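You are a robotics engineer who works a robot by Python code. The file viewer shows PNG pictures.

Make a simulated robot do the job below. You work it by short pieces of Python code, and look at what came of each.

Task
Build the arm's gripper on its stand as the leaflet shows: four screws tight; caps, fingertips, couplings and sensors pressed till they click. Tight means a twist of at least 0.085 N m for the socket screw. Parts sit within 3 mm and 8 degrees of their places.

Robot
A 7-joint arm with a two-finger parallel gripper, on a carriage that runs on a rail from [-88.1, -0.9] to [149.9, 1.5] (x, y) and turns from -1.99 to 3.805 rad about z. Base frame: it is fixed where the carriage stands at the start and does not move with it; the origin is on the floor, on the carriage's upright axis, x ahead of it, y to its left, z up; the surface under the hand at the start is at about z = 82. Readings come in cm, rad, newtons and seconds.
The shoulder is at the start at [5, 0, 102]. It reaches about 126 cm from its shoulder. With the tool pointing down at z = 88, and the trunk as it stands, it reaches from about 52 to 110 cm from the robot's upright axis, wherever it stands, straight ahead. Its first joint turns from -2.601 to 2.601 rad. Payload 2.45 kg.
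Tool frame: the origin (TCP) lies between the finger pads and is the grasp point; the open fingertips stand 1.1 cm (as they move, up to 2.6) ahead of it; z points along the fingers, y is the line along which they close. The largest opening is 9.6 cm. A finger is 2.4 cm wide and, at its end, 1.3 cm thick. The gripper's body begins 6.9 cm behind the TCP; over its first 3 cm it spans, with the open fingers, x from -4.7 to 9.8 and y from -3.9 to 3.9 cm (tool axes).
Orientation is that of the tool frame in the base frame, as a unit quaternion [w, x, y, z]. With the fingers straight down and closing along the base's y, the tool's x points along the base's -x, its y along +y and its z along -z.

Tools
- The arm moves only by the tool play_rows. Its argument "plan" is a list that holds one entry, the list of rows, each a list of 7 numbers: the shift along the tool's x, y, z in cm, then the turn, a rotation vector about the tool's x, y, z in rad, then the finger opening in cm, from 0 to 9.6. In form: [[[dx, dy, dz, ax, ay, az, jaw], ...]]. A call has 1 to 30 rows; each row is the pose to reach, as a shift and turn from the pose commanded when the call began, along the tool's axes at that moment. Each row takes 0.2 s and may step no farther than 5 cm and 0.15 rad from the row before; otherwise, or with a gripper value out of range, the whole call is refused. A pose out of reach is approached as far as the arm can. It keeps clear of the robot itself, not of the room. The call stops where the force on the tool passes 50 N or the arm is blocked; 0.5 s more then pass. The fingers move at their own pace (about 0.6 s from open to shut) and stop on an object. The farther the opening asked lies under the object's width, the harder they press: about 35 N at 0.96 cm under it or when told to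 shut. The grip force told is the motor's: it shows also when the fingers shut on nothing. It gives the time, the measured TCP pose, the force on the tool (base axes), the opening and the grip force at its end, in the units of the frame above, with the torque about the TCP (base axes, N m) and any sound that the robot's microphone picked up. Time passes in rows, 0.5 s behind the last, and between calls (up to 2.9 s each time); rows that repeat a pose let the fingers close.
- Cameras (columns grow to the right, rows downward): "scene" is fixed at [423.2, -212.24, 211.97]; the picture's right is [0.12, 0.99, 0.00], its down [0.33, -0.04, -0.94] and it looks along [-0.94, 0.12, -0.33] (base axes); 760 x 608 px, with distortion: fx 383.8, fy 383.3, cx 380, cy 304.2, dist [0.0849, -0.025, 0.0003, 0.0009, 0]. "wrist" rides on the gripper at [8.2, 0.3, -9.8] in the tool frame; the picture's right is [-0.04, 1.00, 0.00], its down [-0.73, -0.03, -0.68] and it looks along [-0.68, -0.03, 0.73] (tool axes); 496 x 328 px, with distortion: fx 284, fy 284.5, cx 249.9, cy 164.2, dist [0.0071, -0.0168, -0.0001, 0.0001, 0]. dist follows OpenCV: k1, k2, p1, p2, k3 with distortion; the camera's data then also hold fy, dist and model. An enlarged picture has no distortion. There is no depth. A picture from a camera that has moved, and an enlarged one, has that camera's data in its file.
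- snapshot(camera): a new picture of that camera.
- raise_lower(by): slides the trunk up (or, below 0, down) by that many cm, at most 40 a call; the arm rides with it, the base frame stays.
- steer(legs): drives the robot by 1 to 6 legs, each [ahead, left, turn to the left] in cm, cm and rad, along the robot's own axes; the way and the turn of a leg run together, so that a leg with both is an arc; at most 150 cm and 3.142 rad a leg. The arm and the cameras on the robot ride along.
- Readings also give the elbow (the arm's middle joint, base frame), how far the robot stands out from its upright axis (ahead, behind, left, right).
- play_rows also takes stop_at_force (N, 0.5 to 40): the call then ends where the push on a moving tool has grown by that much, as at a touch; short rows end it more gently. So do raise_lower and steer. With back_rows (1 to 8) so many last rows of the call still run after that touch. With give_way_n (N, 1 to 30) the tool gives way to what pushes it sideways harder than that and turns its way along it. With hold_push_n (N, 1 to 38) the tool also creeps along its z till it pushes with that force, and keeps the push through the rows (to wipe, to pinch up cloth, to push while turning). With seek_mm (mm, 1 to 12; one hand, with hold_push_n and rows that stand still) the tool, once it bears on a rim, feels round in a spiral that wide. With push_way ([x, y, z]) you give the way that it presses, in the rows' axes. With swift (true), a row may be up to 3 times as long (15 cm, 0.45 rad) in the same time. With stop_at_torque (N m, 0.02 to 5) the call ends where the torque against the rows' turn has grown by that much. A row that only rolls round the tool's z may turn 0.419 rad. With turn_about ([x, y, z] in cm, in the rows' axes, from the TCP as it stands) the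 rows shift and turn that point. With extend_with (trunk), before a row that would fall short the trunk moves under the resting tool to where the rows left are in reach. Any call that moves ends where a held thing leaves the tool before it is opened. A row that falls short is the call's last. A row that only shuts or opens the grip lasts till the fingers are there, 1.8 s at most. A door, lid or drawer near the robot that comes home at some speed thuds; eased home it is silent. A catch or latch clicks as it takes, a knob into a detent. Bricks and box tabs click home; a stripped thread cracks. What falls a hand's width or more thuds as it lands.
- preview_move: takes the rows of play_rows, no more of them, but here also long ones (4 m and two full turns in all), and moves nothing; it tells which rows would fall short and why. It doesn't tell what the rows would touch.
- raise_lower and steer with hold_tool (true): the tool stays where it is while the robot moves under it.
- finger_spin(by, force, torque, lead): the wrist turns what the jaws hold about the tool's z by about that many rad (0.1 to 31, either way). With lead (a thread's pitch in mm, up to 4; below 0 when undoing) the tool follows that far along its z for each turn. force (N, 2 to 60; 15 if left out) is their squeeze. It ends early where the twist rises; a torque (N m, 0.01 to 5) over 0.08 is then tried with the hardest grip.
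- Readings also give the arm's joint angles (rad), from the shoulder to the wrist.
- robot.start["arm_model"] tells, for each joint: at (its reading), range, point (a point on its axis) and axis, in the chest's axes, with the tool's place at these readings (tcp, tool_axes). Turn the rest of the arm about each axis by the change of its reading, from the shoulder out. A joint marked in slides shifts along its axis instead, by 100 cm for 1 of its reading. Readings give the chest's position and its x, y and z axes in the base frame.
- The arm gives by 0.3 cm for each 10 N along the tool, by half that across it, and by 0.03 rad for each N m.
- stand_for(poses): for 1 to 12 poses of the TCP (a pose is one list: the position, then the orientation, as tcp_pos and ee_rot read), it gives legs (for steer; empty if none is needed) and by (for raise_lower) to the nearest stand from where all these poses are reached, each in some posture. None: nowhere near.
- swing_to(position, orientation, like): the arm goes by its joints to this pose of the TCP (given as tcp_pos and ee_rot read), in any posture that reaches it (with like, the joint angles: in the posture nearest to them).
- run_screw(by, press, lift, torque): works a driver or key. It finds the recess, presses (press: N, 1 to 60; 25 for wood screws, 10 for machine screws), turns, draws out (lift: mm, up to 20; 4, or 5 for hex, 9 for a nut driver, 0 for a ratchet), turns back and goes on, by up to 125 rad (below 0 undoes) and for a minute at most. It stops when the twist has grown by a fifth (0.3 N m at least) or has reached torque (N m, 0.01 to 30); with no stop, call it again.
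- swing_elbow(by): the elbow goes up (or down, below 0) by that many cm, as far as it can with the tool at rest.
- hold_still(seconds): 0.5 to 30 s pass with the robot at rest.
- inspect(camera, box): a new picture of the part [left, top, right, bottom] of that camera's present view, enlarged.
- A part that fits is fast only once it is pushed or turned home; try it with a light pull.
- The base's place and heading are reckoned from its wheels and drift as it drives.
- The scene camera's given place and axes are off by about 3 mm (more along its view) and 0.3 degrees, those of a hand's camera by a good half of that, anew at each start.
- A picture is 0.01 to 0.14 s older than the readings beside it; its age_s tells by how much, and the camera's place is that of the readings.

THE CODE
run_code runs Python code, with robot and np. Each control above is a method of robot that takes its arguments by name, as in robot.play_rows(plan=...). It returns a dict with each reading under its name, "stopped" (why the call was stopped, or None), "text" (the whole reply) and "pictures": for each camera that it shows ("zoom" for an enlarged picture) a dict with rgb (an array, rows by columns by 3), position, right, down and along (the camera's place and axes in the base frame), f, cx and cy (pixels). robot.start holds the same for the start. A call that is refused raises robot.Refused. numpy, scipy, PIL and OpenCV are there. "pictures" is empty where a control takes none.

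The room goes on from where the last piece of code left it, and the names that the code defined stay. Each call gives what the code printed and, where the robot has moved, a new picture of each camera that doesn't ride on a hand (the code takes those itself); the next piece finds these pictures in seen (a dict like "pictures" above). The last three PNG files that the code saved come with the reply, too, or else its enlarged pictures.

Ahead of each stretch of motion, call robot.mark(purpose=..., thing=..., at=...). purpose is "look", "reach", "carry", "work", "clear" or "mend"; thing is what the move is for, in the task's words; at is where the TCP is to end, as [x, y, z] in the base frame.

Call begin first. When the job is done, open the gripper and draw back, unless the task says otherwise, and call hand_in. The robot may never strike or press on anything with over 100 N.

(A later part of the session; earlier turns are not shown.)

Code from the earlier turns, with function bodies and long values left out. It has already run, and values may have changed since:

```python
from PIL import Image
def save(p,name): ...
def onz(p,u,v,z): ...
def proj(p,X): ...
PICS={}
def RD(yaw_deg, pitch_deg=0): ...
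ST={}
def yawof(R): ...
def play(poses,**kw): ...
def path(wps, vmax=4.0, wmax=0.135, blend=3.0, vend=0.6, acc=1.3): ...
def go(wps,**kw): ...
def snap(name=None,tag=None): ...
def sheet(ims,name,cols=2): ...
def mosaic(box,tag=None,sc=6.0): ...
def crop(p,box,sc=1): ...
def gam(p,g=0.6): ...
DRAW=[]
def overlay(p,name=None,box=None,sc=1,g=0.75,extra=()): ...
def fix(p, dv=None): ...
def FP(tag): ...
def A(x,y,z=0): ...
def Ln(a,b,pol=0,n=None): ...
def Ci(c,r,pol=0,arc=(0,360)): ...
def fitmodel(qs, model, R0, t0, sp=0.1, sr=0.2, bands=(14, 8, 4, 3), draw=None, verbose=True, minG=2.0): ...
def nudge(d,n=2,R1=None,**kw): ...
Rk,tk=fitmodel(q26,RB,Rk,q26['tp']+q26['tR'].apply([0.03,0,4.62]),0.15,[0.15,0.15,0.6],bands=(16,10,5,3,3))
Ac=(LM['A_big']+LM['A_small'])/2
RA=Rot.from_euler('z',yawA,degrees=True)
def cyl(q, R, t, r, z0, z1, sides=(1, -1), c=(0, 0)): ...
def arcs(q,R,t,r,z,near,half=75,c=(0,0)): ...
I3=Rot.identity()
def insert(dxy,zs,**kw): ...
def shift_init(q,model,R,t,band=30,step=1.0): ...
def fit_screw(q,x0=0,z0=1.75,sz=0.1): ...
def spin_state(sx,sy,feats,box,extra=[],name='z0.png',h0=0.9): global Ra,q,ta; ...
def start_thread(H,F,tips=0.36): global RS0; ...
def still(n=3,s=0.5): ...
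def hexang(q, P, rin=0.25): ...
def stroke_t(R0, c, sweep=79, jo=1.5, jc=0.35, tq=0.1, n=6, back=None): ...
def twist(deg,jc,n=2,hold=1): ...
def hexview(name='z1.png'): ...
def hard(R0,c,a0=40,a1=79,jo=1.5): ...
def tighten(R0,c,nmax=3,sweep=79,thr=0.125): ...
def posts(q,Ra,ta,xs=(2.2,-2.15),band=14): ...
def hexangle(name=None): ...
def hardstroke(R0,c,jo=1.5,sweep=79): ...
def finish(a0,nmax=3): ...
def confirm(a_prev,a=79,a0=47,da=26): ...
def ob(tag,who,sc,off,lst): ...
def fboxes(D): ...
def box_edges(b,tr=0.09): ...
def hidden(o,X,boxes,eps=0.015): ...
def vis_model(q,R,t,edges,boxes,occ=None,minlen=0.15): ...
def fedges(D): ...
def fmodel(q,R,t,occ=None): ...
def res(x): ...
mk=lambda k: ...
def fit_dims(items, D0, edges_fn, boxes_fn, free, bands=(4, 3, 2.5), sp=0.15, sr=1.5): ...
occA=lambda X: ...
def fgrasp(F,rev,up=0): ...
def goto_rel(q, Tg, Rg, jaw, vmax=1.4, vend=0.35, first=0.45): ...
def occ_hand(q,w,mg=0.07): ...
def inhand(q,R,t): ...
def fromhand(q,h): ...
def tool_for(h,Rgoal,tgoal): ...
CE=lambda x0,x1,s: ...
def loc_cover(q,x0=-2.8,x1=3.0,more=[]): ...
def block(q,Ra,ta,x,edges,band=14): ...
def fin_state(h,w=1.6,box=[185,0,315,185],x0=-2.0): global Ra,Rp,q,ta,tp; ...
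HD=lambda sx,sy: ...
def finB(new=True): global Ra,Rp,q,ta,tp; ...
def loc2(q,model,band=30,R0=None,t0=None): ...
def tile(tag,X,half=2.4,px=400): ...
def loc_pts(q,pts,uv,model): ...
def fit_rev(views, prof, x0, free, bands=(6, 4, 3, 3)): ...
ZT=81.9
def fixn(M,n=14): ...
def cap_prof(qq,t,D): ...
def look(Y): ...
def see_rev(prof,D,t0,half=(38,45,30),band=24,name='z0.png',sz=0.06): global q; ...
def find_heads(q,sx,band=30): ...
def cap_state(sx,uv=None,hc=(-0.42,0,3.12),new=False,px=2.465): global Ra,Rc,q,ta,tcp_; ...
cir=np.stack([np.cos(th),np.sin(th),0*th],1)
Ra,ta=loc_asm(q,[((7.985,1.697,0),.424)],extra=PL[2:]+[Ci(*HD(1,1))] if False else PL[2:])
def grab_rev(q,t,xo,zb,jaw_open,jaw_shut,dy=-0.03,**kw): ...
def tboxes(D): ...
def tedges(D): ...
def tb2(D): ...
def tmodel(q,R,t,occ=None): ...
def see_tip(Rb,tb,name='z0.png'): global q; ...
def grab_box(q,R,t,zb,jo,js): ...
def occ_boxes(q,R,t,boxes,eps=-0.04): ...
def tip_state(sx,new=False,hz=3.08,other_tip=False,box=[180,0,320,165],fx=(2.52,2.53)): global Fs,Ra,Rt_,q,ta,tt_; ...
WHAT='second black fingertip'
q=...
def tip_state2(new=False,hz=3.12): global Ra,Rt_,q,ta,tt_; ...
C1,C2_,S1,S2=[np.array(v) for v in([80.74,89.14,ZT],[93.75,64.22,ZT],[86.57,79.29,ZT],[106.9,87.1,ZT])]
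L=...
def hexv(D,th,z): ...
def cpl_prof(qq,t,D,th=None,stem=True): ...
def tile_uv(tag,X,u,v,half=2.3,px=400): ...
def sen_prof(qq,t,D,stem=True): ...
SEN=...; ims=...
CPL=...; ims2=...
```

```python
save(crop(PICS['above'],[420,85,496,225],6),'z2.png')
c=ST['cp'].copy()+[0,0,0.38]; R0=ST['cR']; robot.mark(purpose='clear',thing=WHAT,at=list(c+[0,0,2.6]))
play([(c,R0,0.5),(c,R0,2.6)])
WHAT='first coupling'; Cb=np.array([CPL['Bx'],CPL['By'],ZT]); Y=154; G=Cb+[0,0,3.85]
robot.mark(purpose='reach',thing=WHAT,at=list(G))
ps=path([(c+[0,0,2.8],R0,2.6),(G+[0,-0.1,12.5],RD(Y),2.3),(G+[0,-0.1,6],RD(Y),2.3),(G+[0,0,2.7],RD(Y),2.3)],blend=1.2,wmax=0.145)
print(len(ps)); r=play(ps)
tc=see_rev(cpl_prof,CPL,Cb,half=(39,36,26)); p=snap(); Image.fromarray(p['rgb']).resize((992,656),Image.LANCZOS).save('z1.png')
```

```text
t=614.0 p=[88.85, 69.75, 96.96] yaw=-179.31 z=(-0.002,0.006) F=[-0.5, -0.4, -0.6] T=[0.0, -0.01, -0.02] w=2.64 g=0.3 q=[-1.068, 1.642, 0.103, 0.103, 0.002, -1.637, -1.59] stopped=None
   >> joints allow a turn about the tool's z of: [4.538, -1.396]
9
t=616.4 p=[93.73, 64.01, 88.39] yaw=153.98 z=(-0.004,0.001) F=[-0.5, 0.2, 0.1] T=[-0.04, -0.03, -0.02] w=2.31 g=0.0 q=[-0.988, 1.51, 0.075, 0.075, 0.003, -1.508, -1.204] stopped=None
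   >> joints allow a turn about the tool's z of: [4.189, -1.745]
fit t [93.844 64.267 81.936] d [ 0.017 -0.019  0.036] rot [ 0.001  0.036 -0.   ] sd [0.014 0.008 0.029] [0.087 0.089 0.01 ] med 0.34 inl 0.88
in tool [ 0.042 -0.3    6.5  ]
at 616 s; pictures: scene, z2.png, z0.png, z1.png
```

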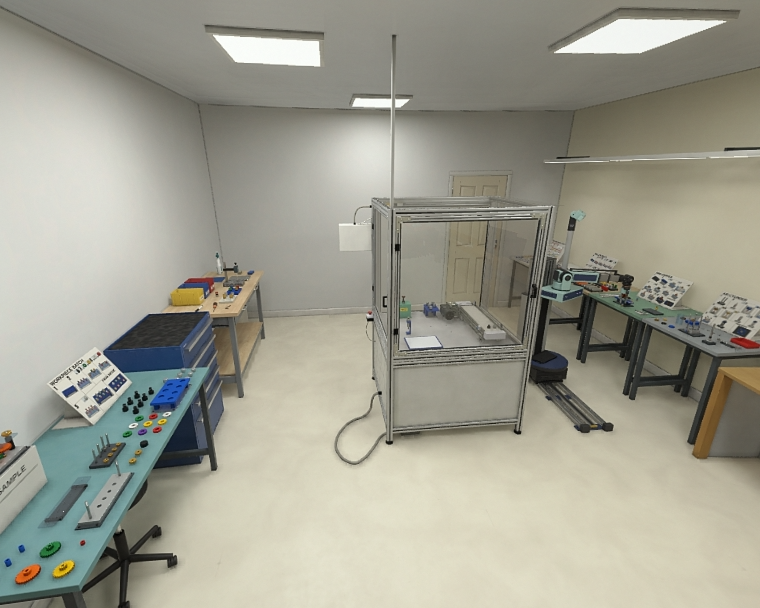

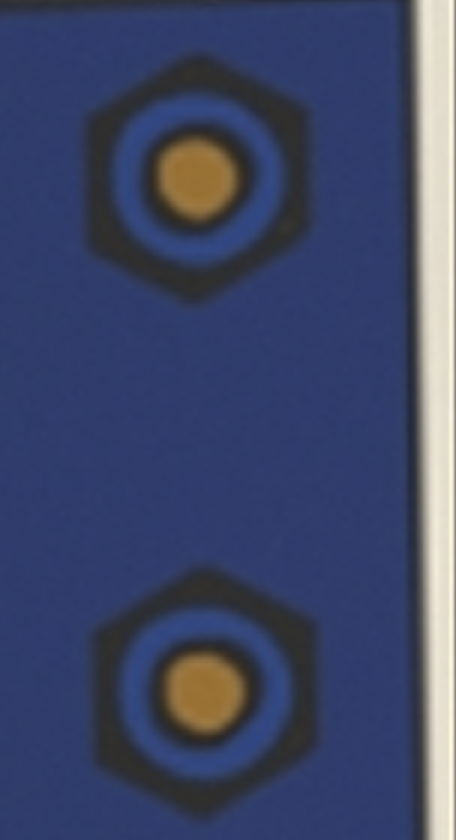

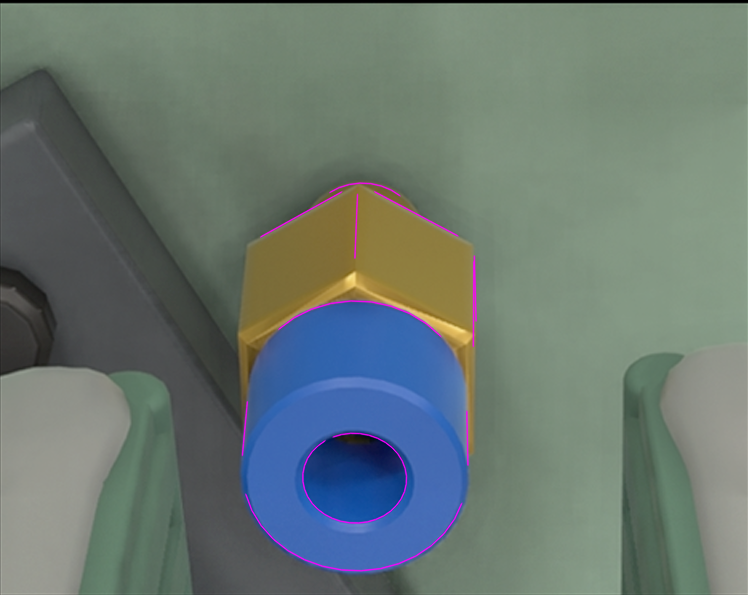

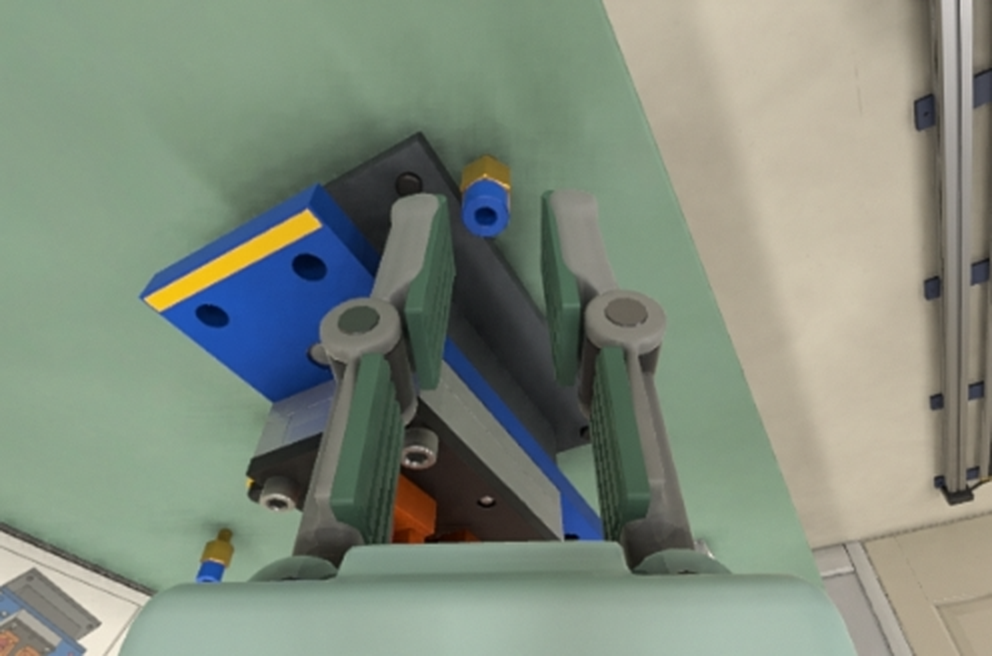

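```python
r=grab_rev(q,tc,0,3.85,2.2,0.2,dy=0)
if 1.2<r['gripper_width']<1.7 and abs(r['force'][2])<5:
    Rt=RD(90.5); T=A(-7.985,-1.697,0.45)+[0,0,3.87]; p0=ST['cp'].copy(); R0=ST['cR']; j=ST['jaw']
    robot.mark(purpose='carry',thing=WHAT,at=list(T+[0,0,-1.3]))
    r=go([(p0+[0,-0.4,8.5],R0,j),(np.r_[T[0]+0.8,64.2,94.3],RD(96),j),(T+[0,-0.2,2.0],Rt,j),(T,Rt,j)],blend=2.0,wmax=0.145)
    q=fix(mosaic([150,10,330,170])); DRAW.clear(); overlay(q,'z0.png')
```

```text
t=618.1 p=[93.99, 64.4, 85.88] yaw=153.98 z=(-0.004,0.001) F=[-0.1, 0.0, 0.5] T=[0.0, 0.0, -0.01] w=1.6 g=34.9 q=[-0.984, 1.468, 0.079, 0.079, 0.003, -1.464, -1.208] stopped=None
   >> mean force: [0.33, -0.26, -0.01] | joints allow a turn about the tool's z of: [4.189, -1.745]
t=621.4 p=[79.77, 67.81, 91.15] yaw=90.49 z=(0.003,0.003) F=[-0.2, -0.4, 1.2] T=[-0.02, -0.02, -0.01] w=1.6 g=34.6 q=[-1.21, 1.555, 0.096, 0.096, -0.002, -1.552, 0.126] stopped=None
   >> joints allow a turn about the tool's z of: [2.793, -3.142]
at 621 s; pictures: scene, z0.png
```

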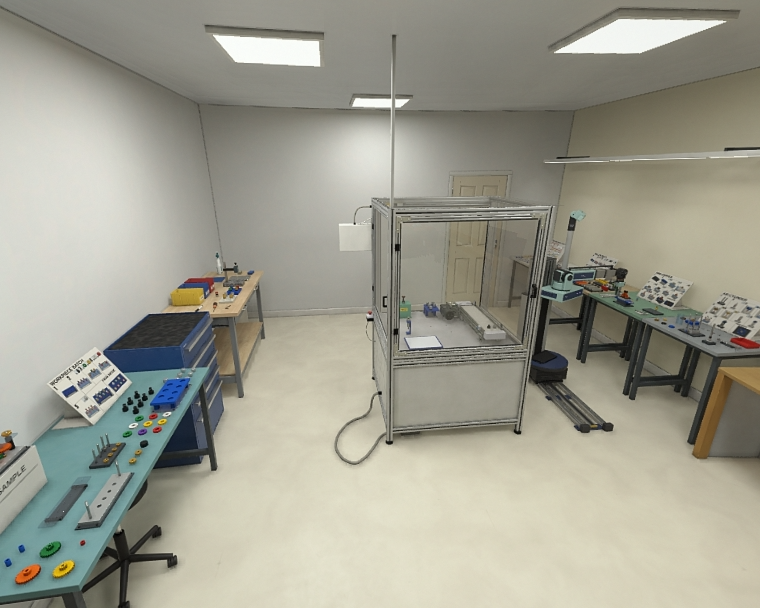

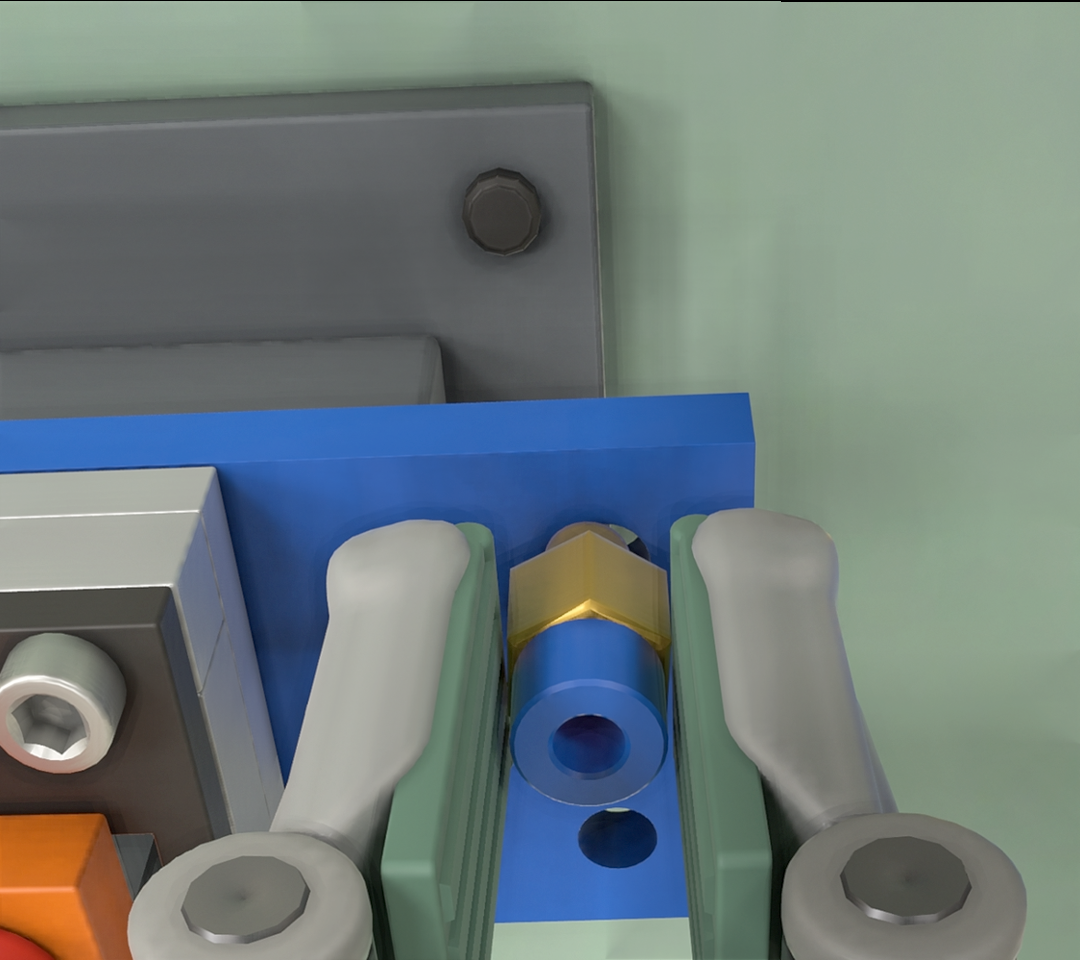

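```python
def peg_state(sx,sy,kind,new=True,hz=3.87,box=None,w=1.6,near_free=True):
    global q,Ra,ta,Rk,tk
    if new: q=fix(mosaic(box))
    DRAW.clear(); oc=occ_hand(q,w,0.1); D=CPL if kind=='c' else SEN
    Y=yawof(q['tR']); prof=(lambda t:cpl_prof(q,t,D,th=Y%60)) if kind=='c' else (lambda t:sen_prof(q,t,D))
    t0=q['tp']+q['tR'].apply([0,0,hz]); t1=shift_init(q,prof(t0),I3,t0,band=22); Rk,tk=fitmodel(q,prof(t1),I3,t1,[0.1,0.1,0.05],[0.8,0.8,1.5],bands=(5,3,3),verbose=False)
    ob=occ_boxes(q,I3,tk,[(-.8,.8,-.8,.8,0.8,D['h']),(-.42,.42,-.42,.42,0,0.9)])
    blocks=[(-4.5,4.5,-2.95,2.95,0,3.2),(-3.8,3.8,-1.2,1.2,3,5.3),(-1.9,1.9,-1,1,3,8.8)]+[(x-.8,x+.8,y-.8,y+.8,0,h) for x,y,h in PLACED]; oa=occ_boxes(q,RA,Ac,blocks,-0.1)
    occ=lambda X:oc(X)|ob(X)|oa(X)
    L=vis_model(q,RA,Ac,[Ln([sx*4.6,s_*2.893,0],[sx*9.3,s_*2.893,0]) for s_ in(1,-1)]+[Ln([sx*9.39,-2.8,0],[sx*9.39,2.8,0])],[],occ)
    H=[]
    for c_,r_ in[((sx*7.985,1.697,0),.424),((sx*7.985,-1.697,0),.424),((sx*5.291,0,0),.598 if sx>0 else .427)]:
        if any(abs(c_[0]-x)+abs(c_[1]-y)<.1 for x,y,h in PLACED): continue
        a_=np.arange(0,360,30); X=A(*c_)+r_*np.stack([np.cos(np.radians(a_)),np.sin(np.radians(a_)),0*a_],1)
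        if not occ(X).any(): H.append(Ci(c_,r_))
    for s_ in(1,-1):
        W=A(*HD(sx,s_)[0]); uv=proj(q,W)[0]
        if not oc(W[None]+0.5*cir).any() and 45<uv[0]<q['rgb'].shape[1]-45 and 45<uv[1]<q['rgb'].shape[0]-45: H.append(Ci(*HD(sx,s_)))
    Ra,ta=loc2(q,L+H+H,band=26)
    d=Ra.inv().apply(tk-ta)-[sx*7.985,sy*1.697,0]; print('in tool',q['tR'].inv().apply(tk-q['tp']),'stem end from hole',d,'tilt',np.degrees((Ra.inv()*Rk).as_euler('xyz')))
    overlay(q,'z0.png',extra=[ta+Ra.apply([sx*7.985,sy*1.697,0]+0.424*cir)]); return d
PLACED=[]
d=peg_state(-1,-1,'c',new=False)
```

```text
fit t [87.647 69.818 86.863] d [-0.003  0.015  0.006] rot [-0.    -0.048  0.082] sd [0.006 0.016 0.025] [0.098 0.094 0.081] med 0.17 inl 0.95
asm shift [-0.066  0.042  0.006]
in tool [0.171 0.035 3.939] stem end from hole [ 0.096 -0.339  0.37 ] tilt [0.622 0.095 0.792]
at 621 s; pictures: z0.png
```

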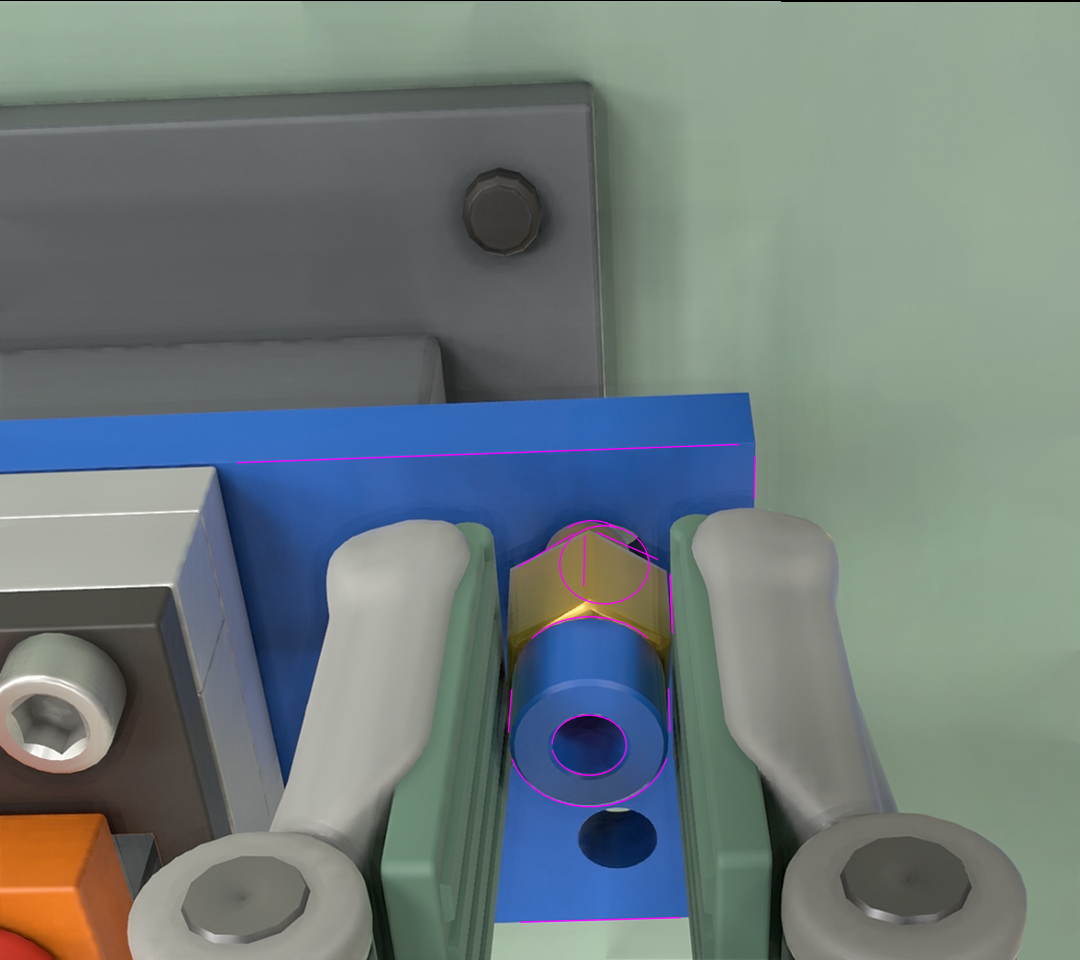

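```python
r=nudge([-0.13,0.3,-0.14],n=2); BX=[150,70,300,175]; d=peg_state(-1,-1,'c',box=BX,hz=3.92)
```

```text
t=621.9 p=[79.72, 68.05, 91.19] yaw=90.49 z=(0.001,0.001) F=[0.5, -2.7, 1.7] T=[-0.1, 0.0, 0.0] w=1.6 g=35.1 q=[-1.21, 1.555, 0.098, 0.098, -0.002, -1.553, 0.126] stopped=None
   >> joints allow a turn about the tool's z of: [2.793, -3.142]
fit t [87.662 69.823 86.853] d [-0.013  0.008 -0.004] rot [-0.001 -0.007  0.012] sd [0.006 0.016 0.025] [0.099 0.093 0.079] med 0.11 inl 0.94
asm shift [-0.051  0.047 -0.004]
in tool [0.201 0.064 3.941] stem end from hole [-0.03  -0.291  0.354] tilt [ 0.437  1.344 -0.543]
at 622 s; pictures: scene, z0.png
```

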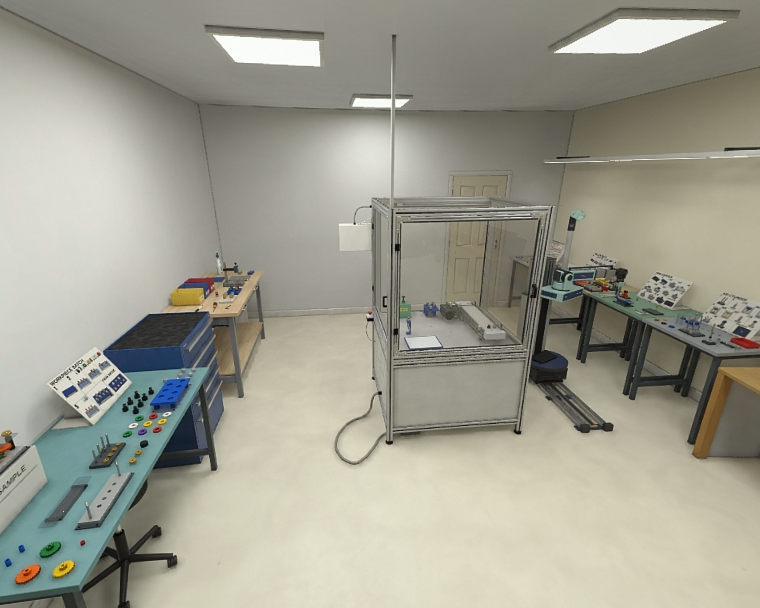

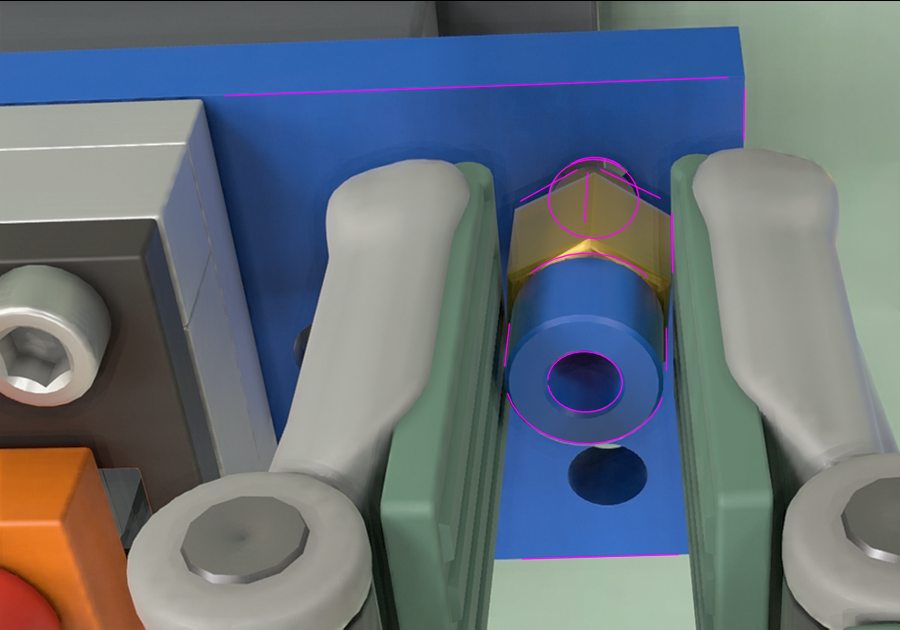

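```python
r=robot.hold_still(seconds=1.0); print(r['mean force'] if 'mean force' in r else r['text'],r['wrist_torque'])
m=mosaic([150,10,330,170]); save(gam(m,0.7),'z1.png'); save(gam(crop(m,[490,480,690,640],5),0.55),'z0.png')
p=snap(); Image.fromarray(p['rgb']).resize((1488,984),Image.LANCZOS).save('z2.png')
```

```text
[1.09, -3.23, 2.09] [-0.13, -0.07, 0.0]
at 623 s; pictures: scene, z1.png, z0.png, z2.png
```

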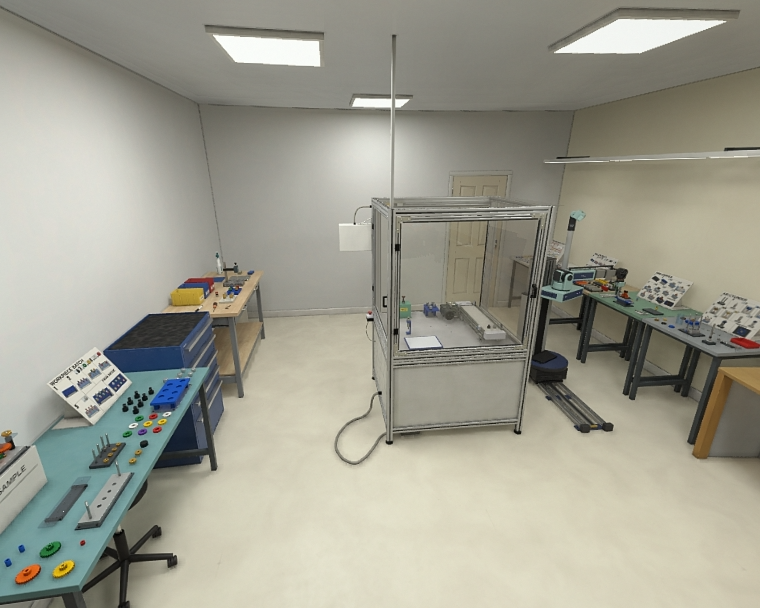

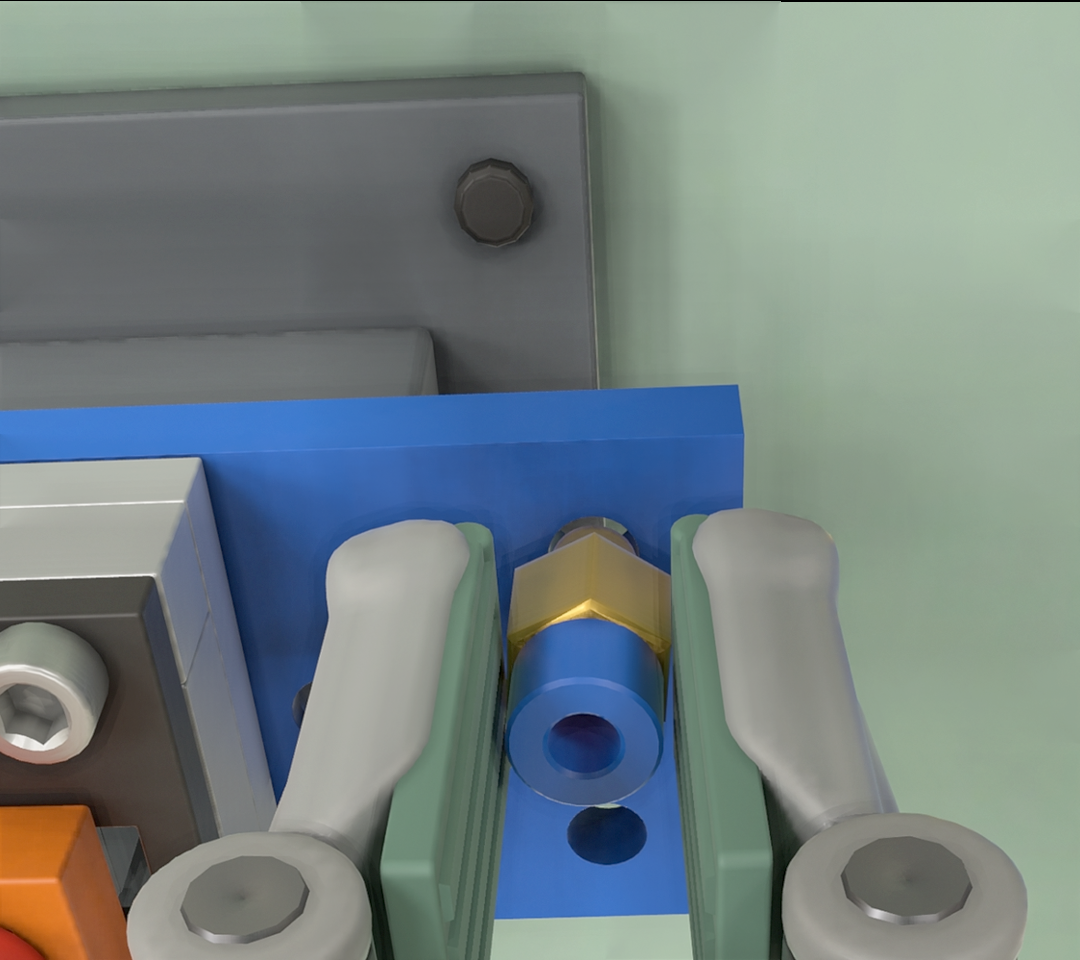

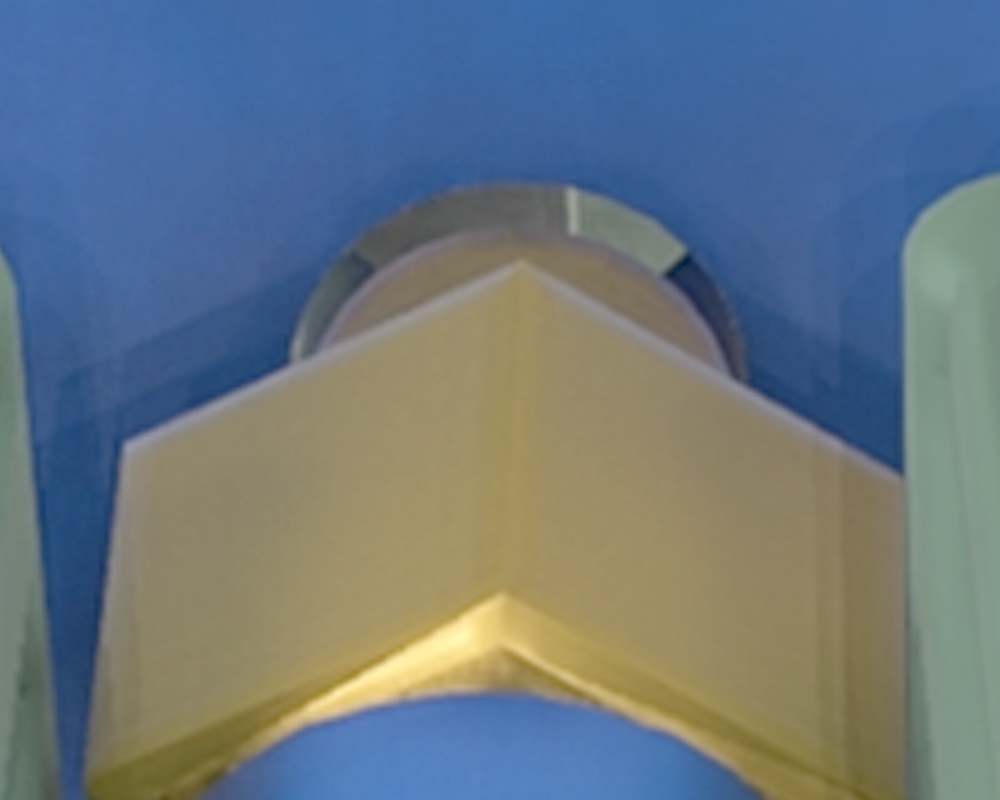

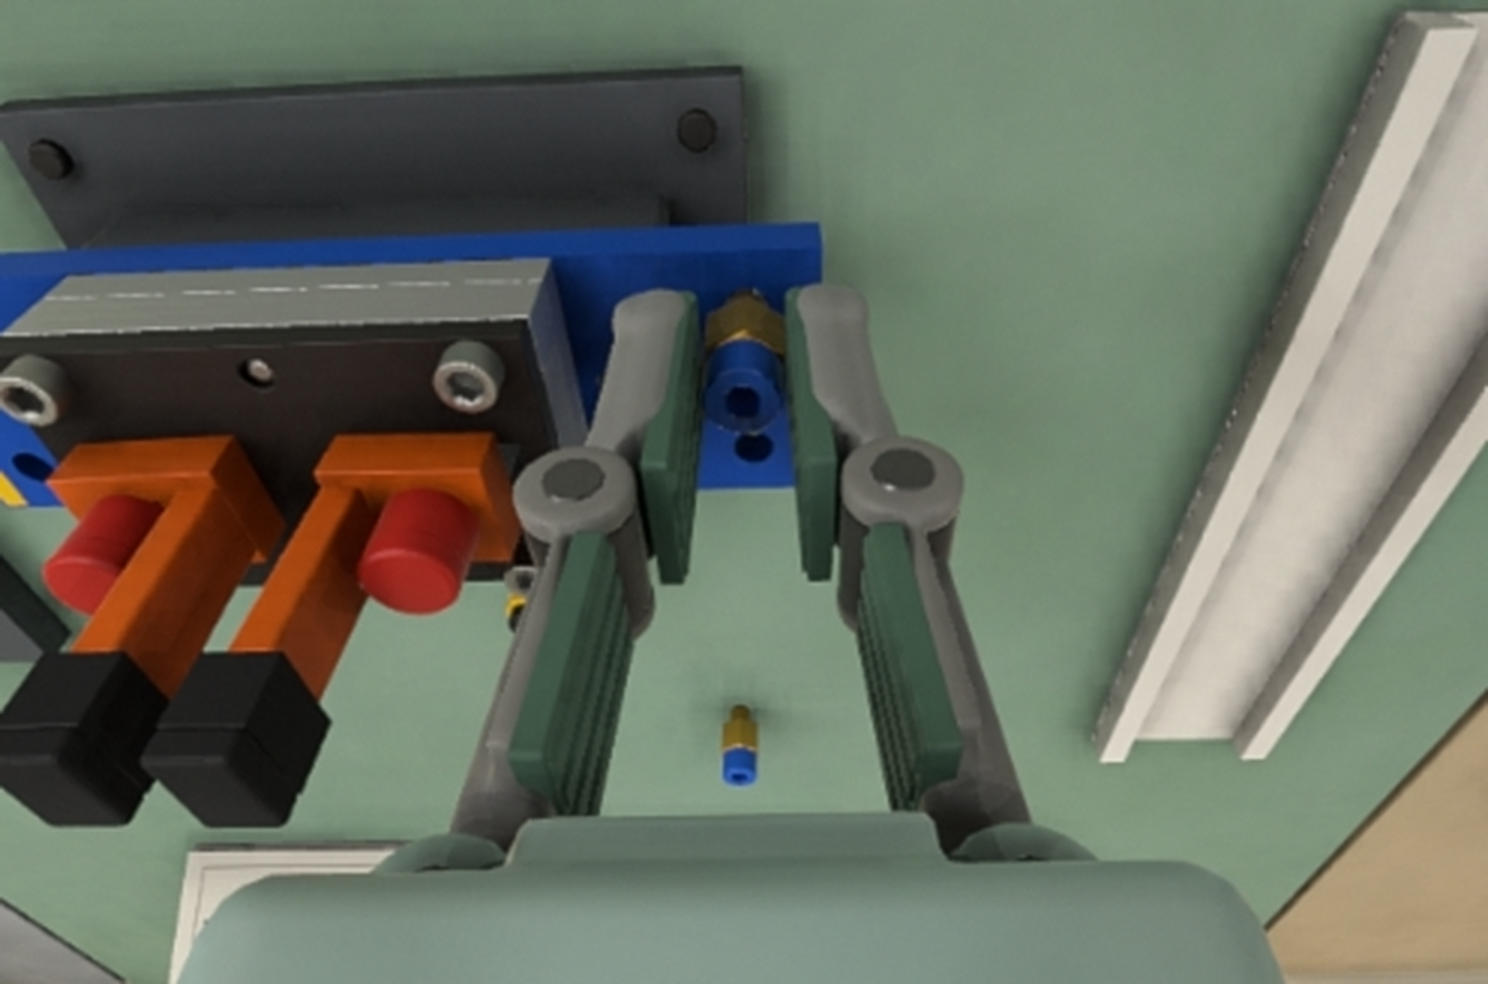

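```python
q=fix(m); DRAW.clear(); Y=yawof(q['tR'])
for hz in(3.95,4.15,4.35):
    t0=q['tp']+q['tR'].apply([0,0,hz]); pr=lambda t:cpl_prof(q,t,CPL,th=(Y+3)%60)
    t1=shift_init(q,pr(t0)[:5],I3,t0,band=26); DRAW.clear(); Rk,tk=fitmodel(q,pr(t1),I3,t1,[0.3,0.3,0.4],[3,3,4],bands=(7,5,3,3))
    print('in tool',q['tR'].inv().apply(tk-q['tp']),'from hole',Ra.inv().apply(tk-ta)-[-7.985,-1.697,0])
overlay(q,'z0.png',box=[440,480,740,830],sc=3)
```

```text
fit t [79.651 68.    86.997] d [-0.09   0.207 -0.188] rot [ 1.17   1.901 -2.64 ] sd [0.009 0.021 0.037] [0.24  0.204 0.571] med 0.59 inl 0.69
in tool [-0.007  0.079  4.138] from hole [-0.042 -0.053  0.145]
fit t [79.647 68.002 86.994] d [-0.091  0.052  0.008] rot [ 1.166  1.976 -2.347] sd [0.009 0.022 0.038] [0.249 0.207 0.524] med 0.61 inl 0.70
in tool [-0.01   0.083  4.142] from hole [-0.046 -0.051  0.142]
fit t [79.692 67.992 86.985] d [-0.052 -0.108  0.199] rot [0.961 0.997 7.772] sd [0.009 0.022 0.039] [0.211 0.201 0.668] med 0.56 inl 0.74
in tool [0.001 0.039 4.151] from hole [-0.002 -0.061  0.133]
at 623 s; pictures: z0.png
```

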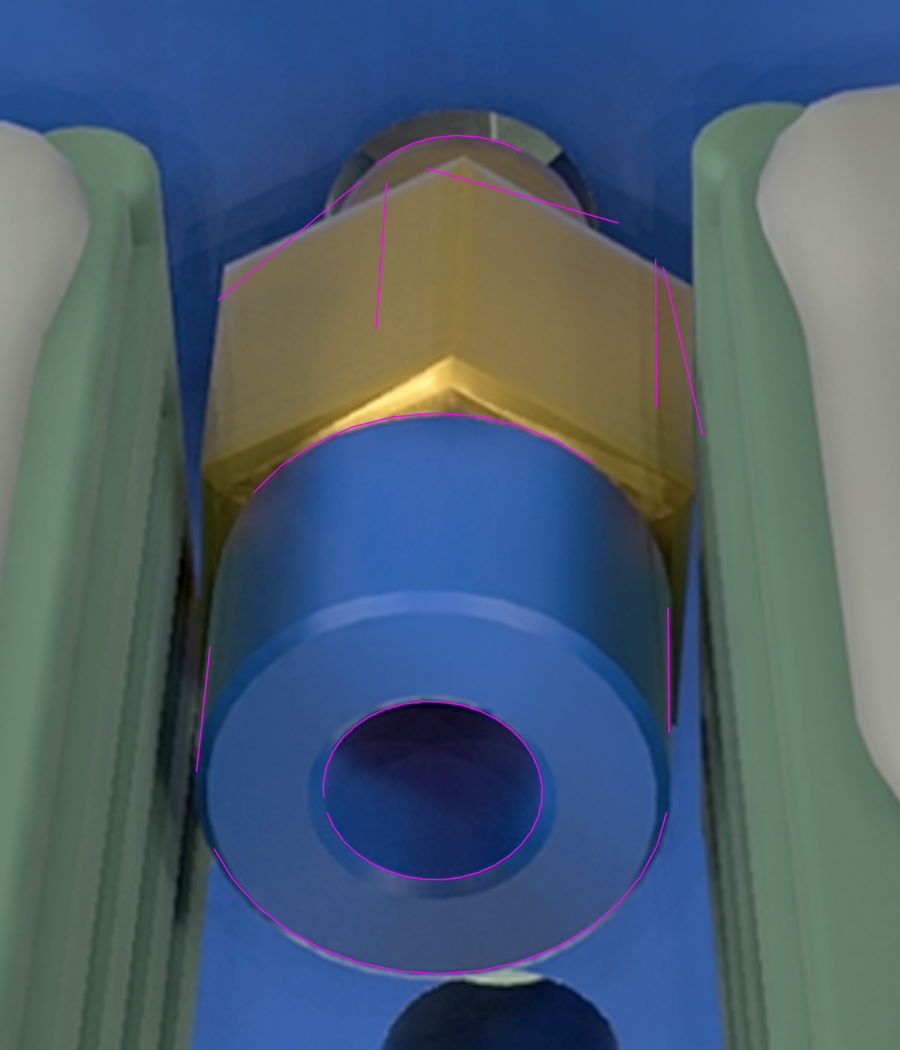

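```python
robot.mark(purpose='work',thing=WHAT,at=list(ST['cp']+[0.05,-0.15,-0.8]))
r=insert([0.06,-0.17],[-0.02,0.04,0.12,0.22,0.34,0.48],stop_at_force=9)
m=mosaic([190,70,300,175]); save(gam(crop(m,[0,0,660,630],1.5),0.7),'z0.png')
```

```text
t=624.5 p=[79.76, 67.95, 90.93] yaw=90.41 z=(0.006,0.006) F=[2.6, 0.6, 5.0] T=[-0.03, -0.09, 0.01] w=1.6 g=35.0 q=[-1.211, 1.55, 0.096, 0.096, -0.005, -1.545, 0.127] stopped=None
   >> joints allow a turn about the tool's z of: [2.793, -3.142]
at 625 s; pictures: scene, z0.png
```

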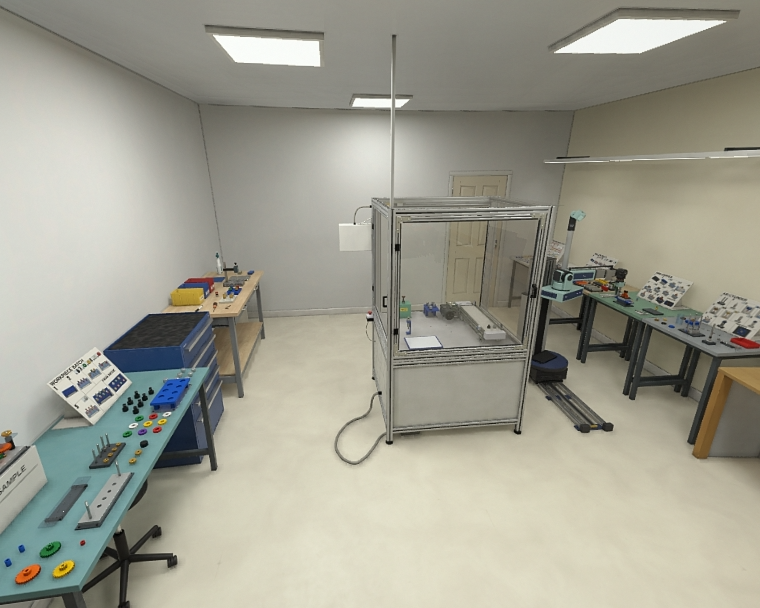

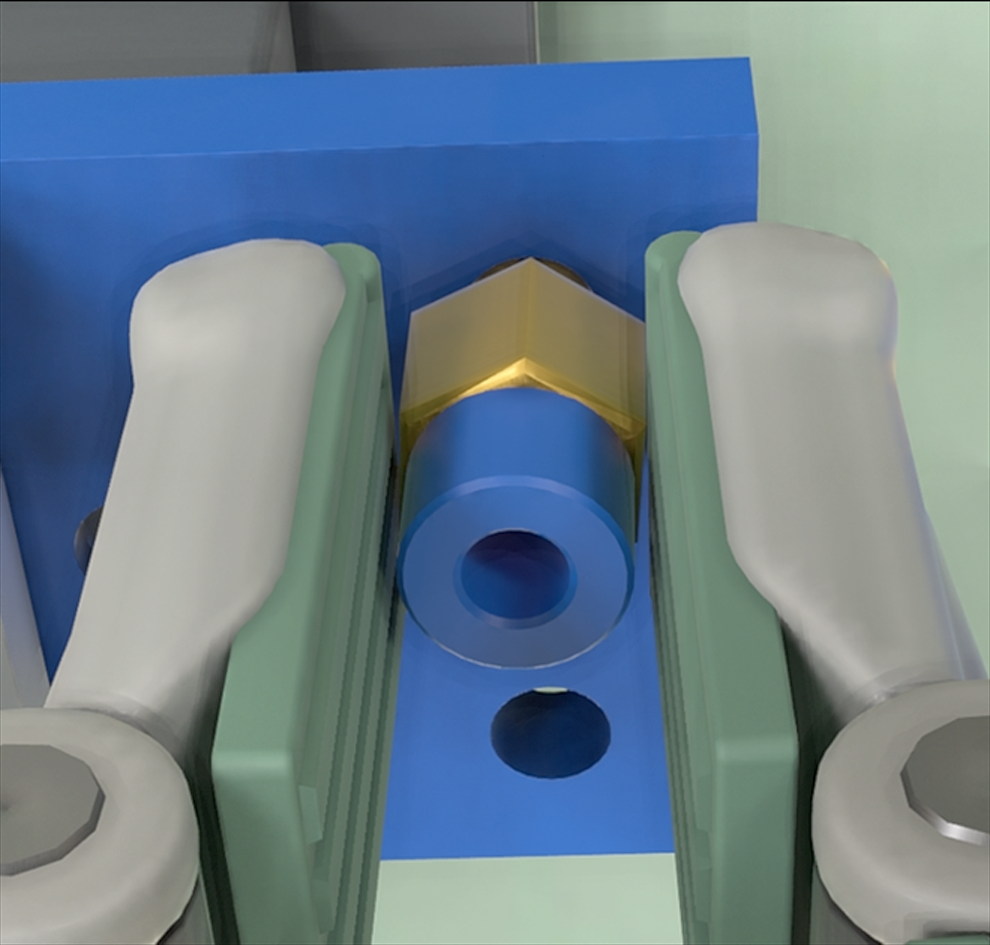

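```python
r=insert([0.08,0.0],[0.1,0.22,0.35,0.48,0.6,0.72,0.84],stop_at_force=11)
m=mosaic([190,70,300,175]); save(gam(crop(m,[0,0,660,630],1.5),0.7),'z0.png'); p=snap(); Image.fromarray(p['rgb']).resize((1488,984),Image.LANCZOS).save('z2.png')
```

```text
t=626.2 p=[79.78, 68.08, 90.22] yaw=90.49 z=(0.001,0.007) F=[0.1, -0.3, 11.8] T=[-0.02, -0.02, 0.01] w=1.6 g=35.3 q=[-1.21, 1.541, 0.096, 0.096, -0.002, -1.534, 0.126] stopped=None
   >> joints allow a turn about the tool's z of: [2.793, -3.142] | heard: snap
at 626 s; pictures: scene, z0.png, z2.png
```

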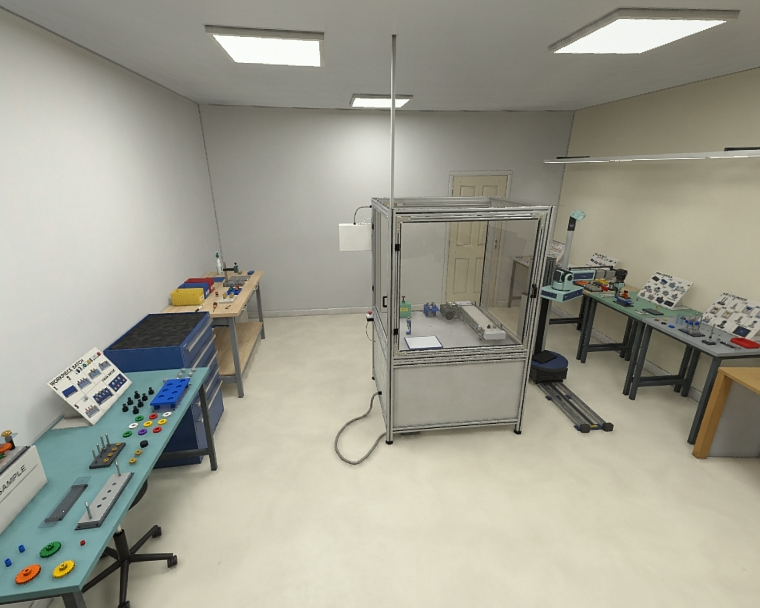

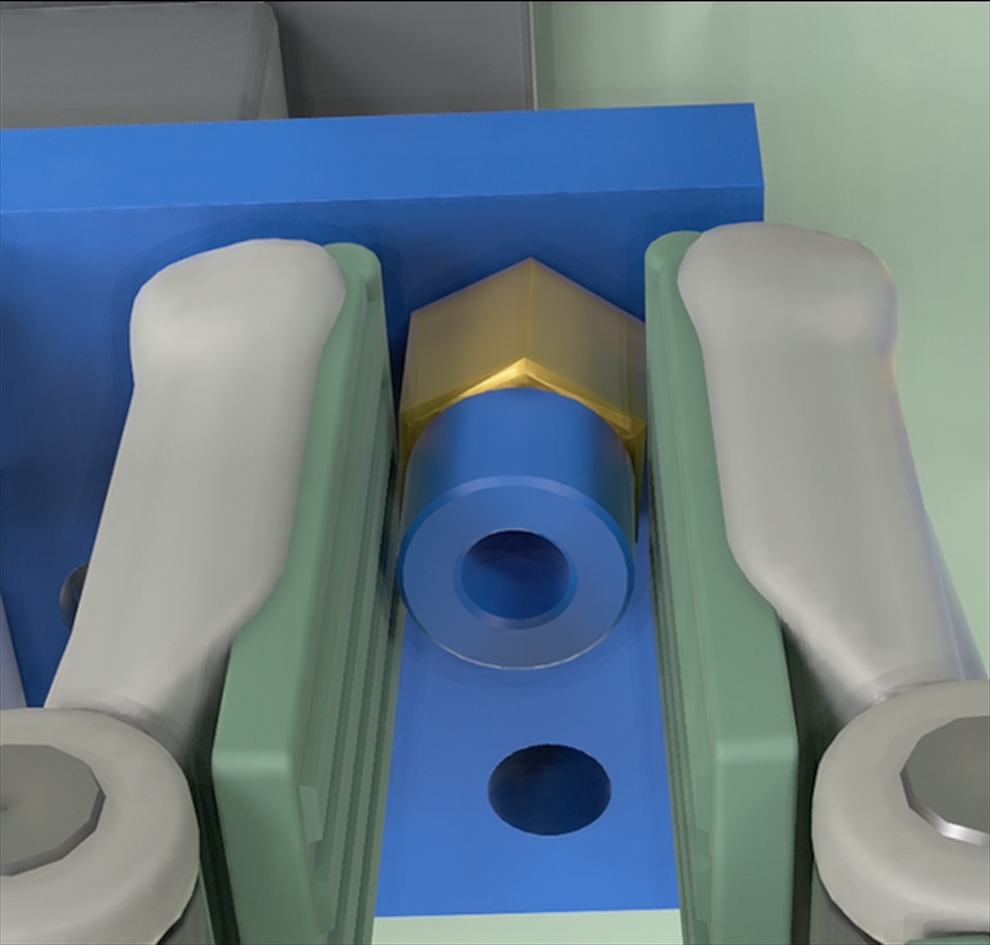

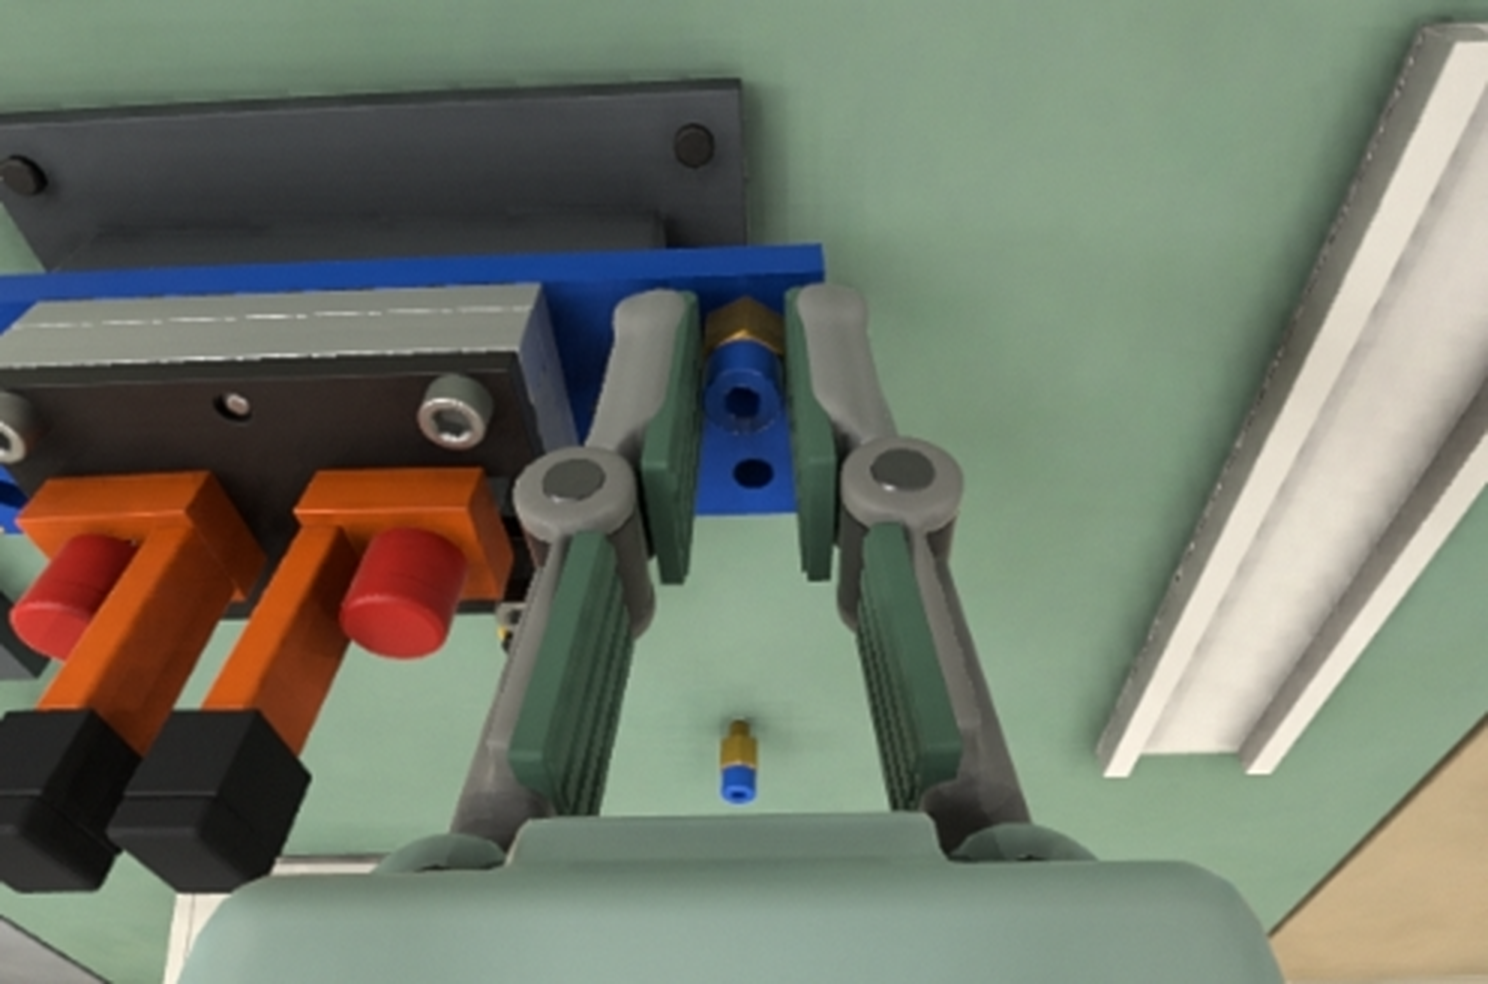

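```python
PLACED=[(-7.985,-1.697,2.05)]
c=ST['cp'].copy()+[0,0,0.38]; R0=ST['cR']; robot.mark(purpose='clear',thing=WHAT,at=list(c+[0,0,2.6]))
play([(c,R0,0.2),(c,R0,2.3)])
WHAT='second coupling'; Cb=np.array([CPL['Ax'],CPL['Ay'],ZT]); Y=89.6; G=Cb+[0,0,3.72]
robot.mark(purpose='reach',thing=WHAT,at=list(G))
ps=path([(c+[0,0,3.0],R0,2.3),(G+[0,-0.8,6],RD(Y),2.4),(G+[0,-0.1,2.8],RD(Y),2.4)],blend=1.2)
print(len(ps)); r=play(ps)
tc=see_rev(cpl_prof,CPL,Cb,half=(39,36,26))
```

```text
t=627.1 p=[79.73, 68.11, 90.1] yaw=90.49 z=(0.004,0.001) F=[-0.3, 0.6, -0.8] T=[0.02, -0.01, 0.0] w=2.35 g=0.0 q=[-1.21, 1.539, 0.098, 0.098, -0.002, -1.538, 0.126] stopped=None
   >> joints allow a turn about the tool's z of: [2.793, -3.142]
10
t=629.6 p=[80.81, 88.79, 88.4] yaw=89.68 z=(0.001,0.001) F=[0.1, 0.1, -0.2] T=[0.01, -0.03, 0.01] w=2.35 g=0.1 q=[-1.166, 1.527, 0.201, 0.201, -0.002, -1.525, 0.096] stopped=None
   >> joints allow a turn about the tool's z of: [2.793, -2.967]
fit t [80.718 89.159 81.991] d [-0.002 -0.055  0.091] rot [-0.007  0.028 -0.   ] sd [0.004 0.017 0.031] [0.09  0.086 0.01 ] med 0.38 inl 0.83
in tool [-0.311  0.04   6.535]
at 630 s; pictures: scene, z0.png
```

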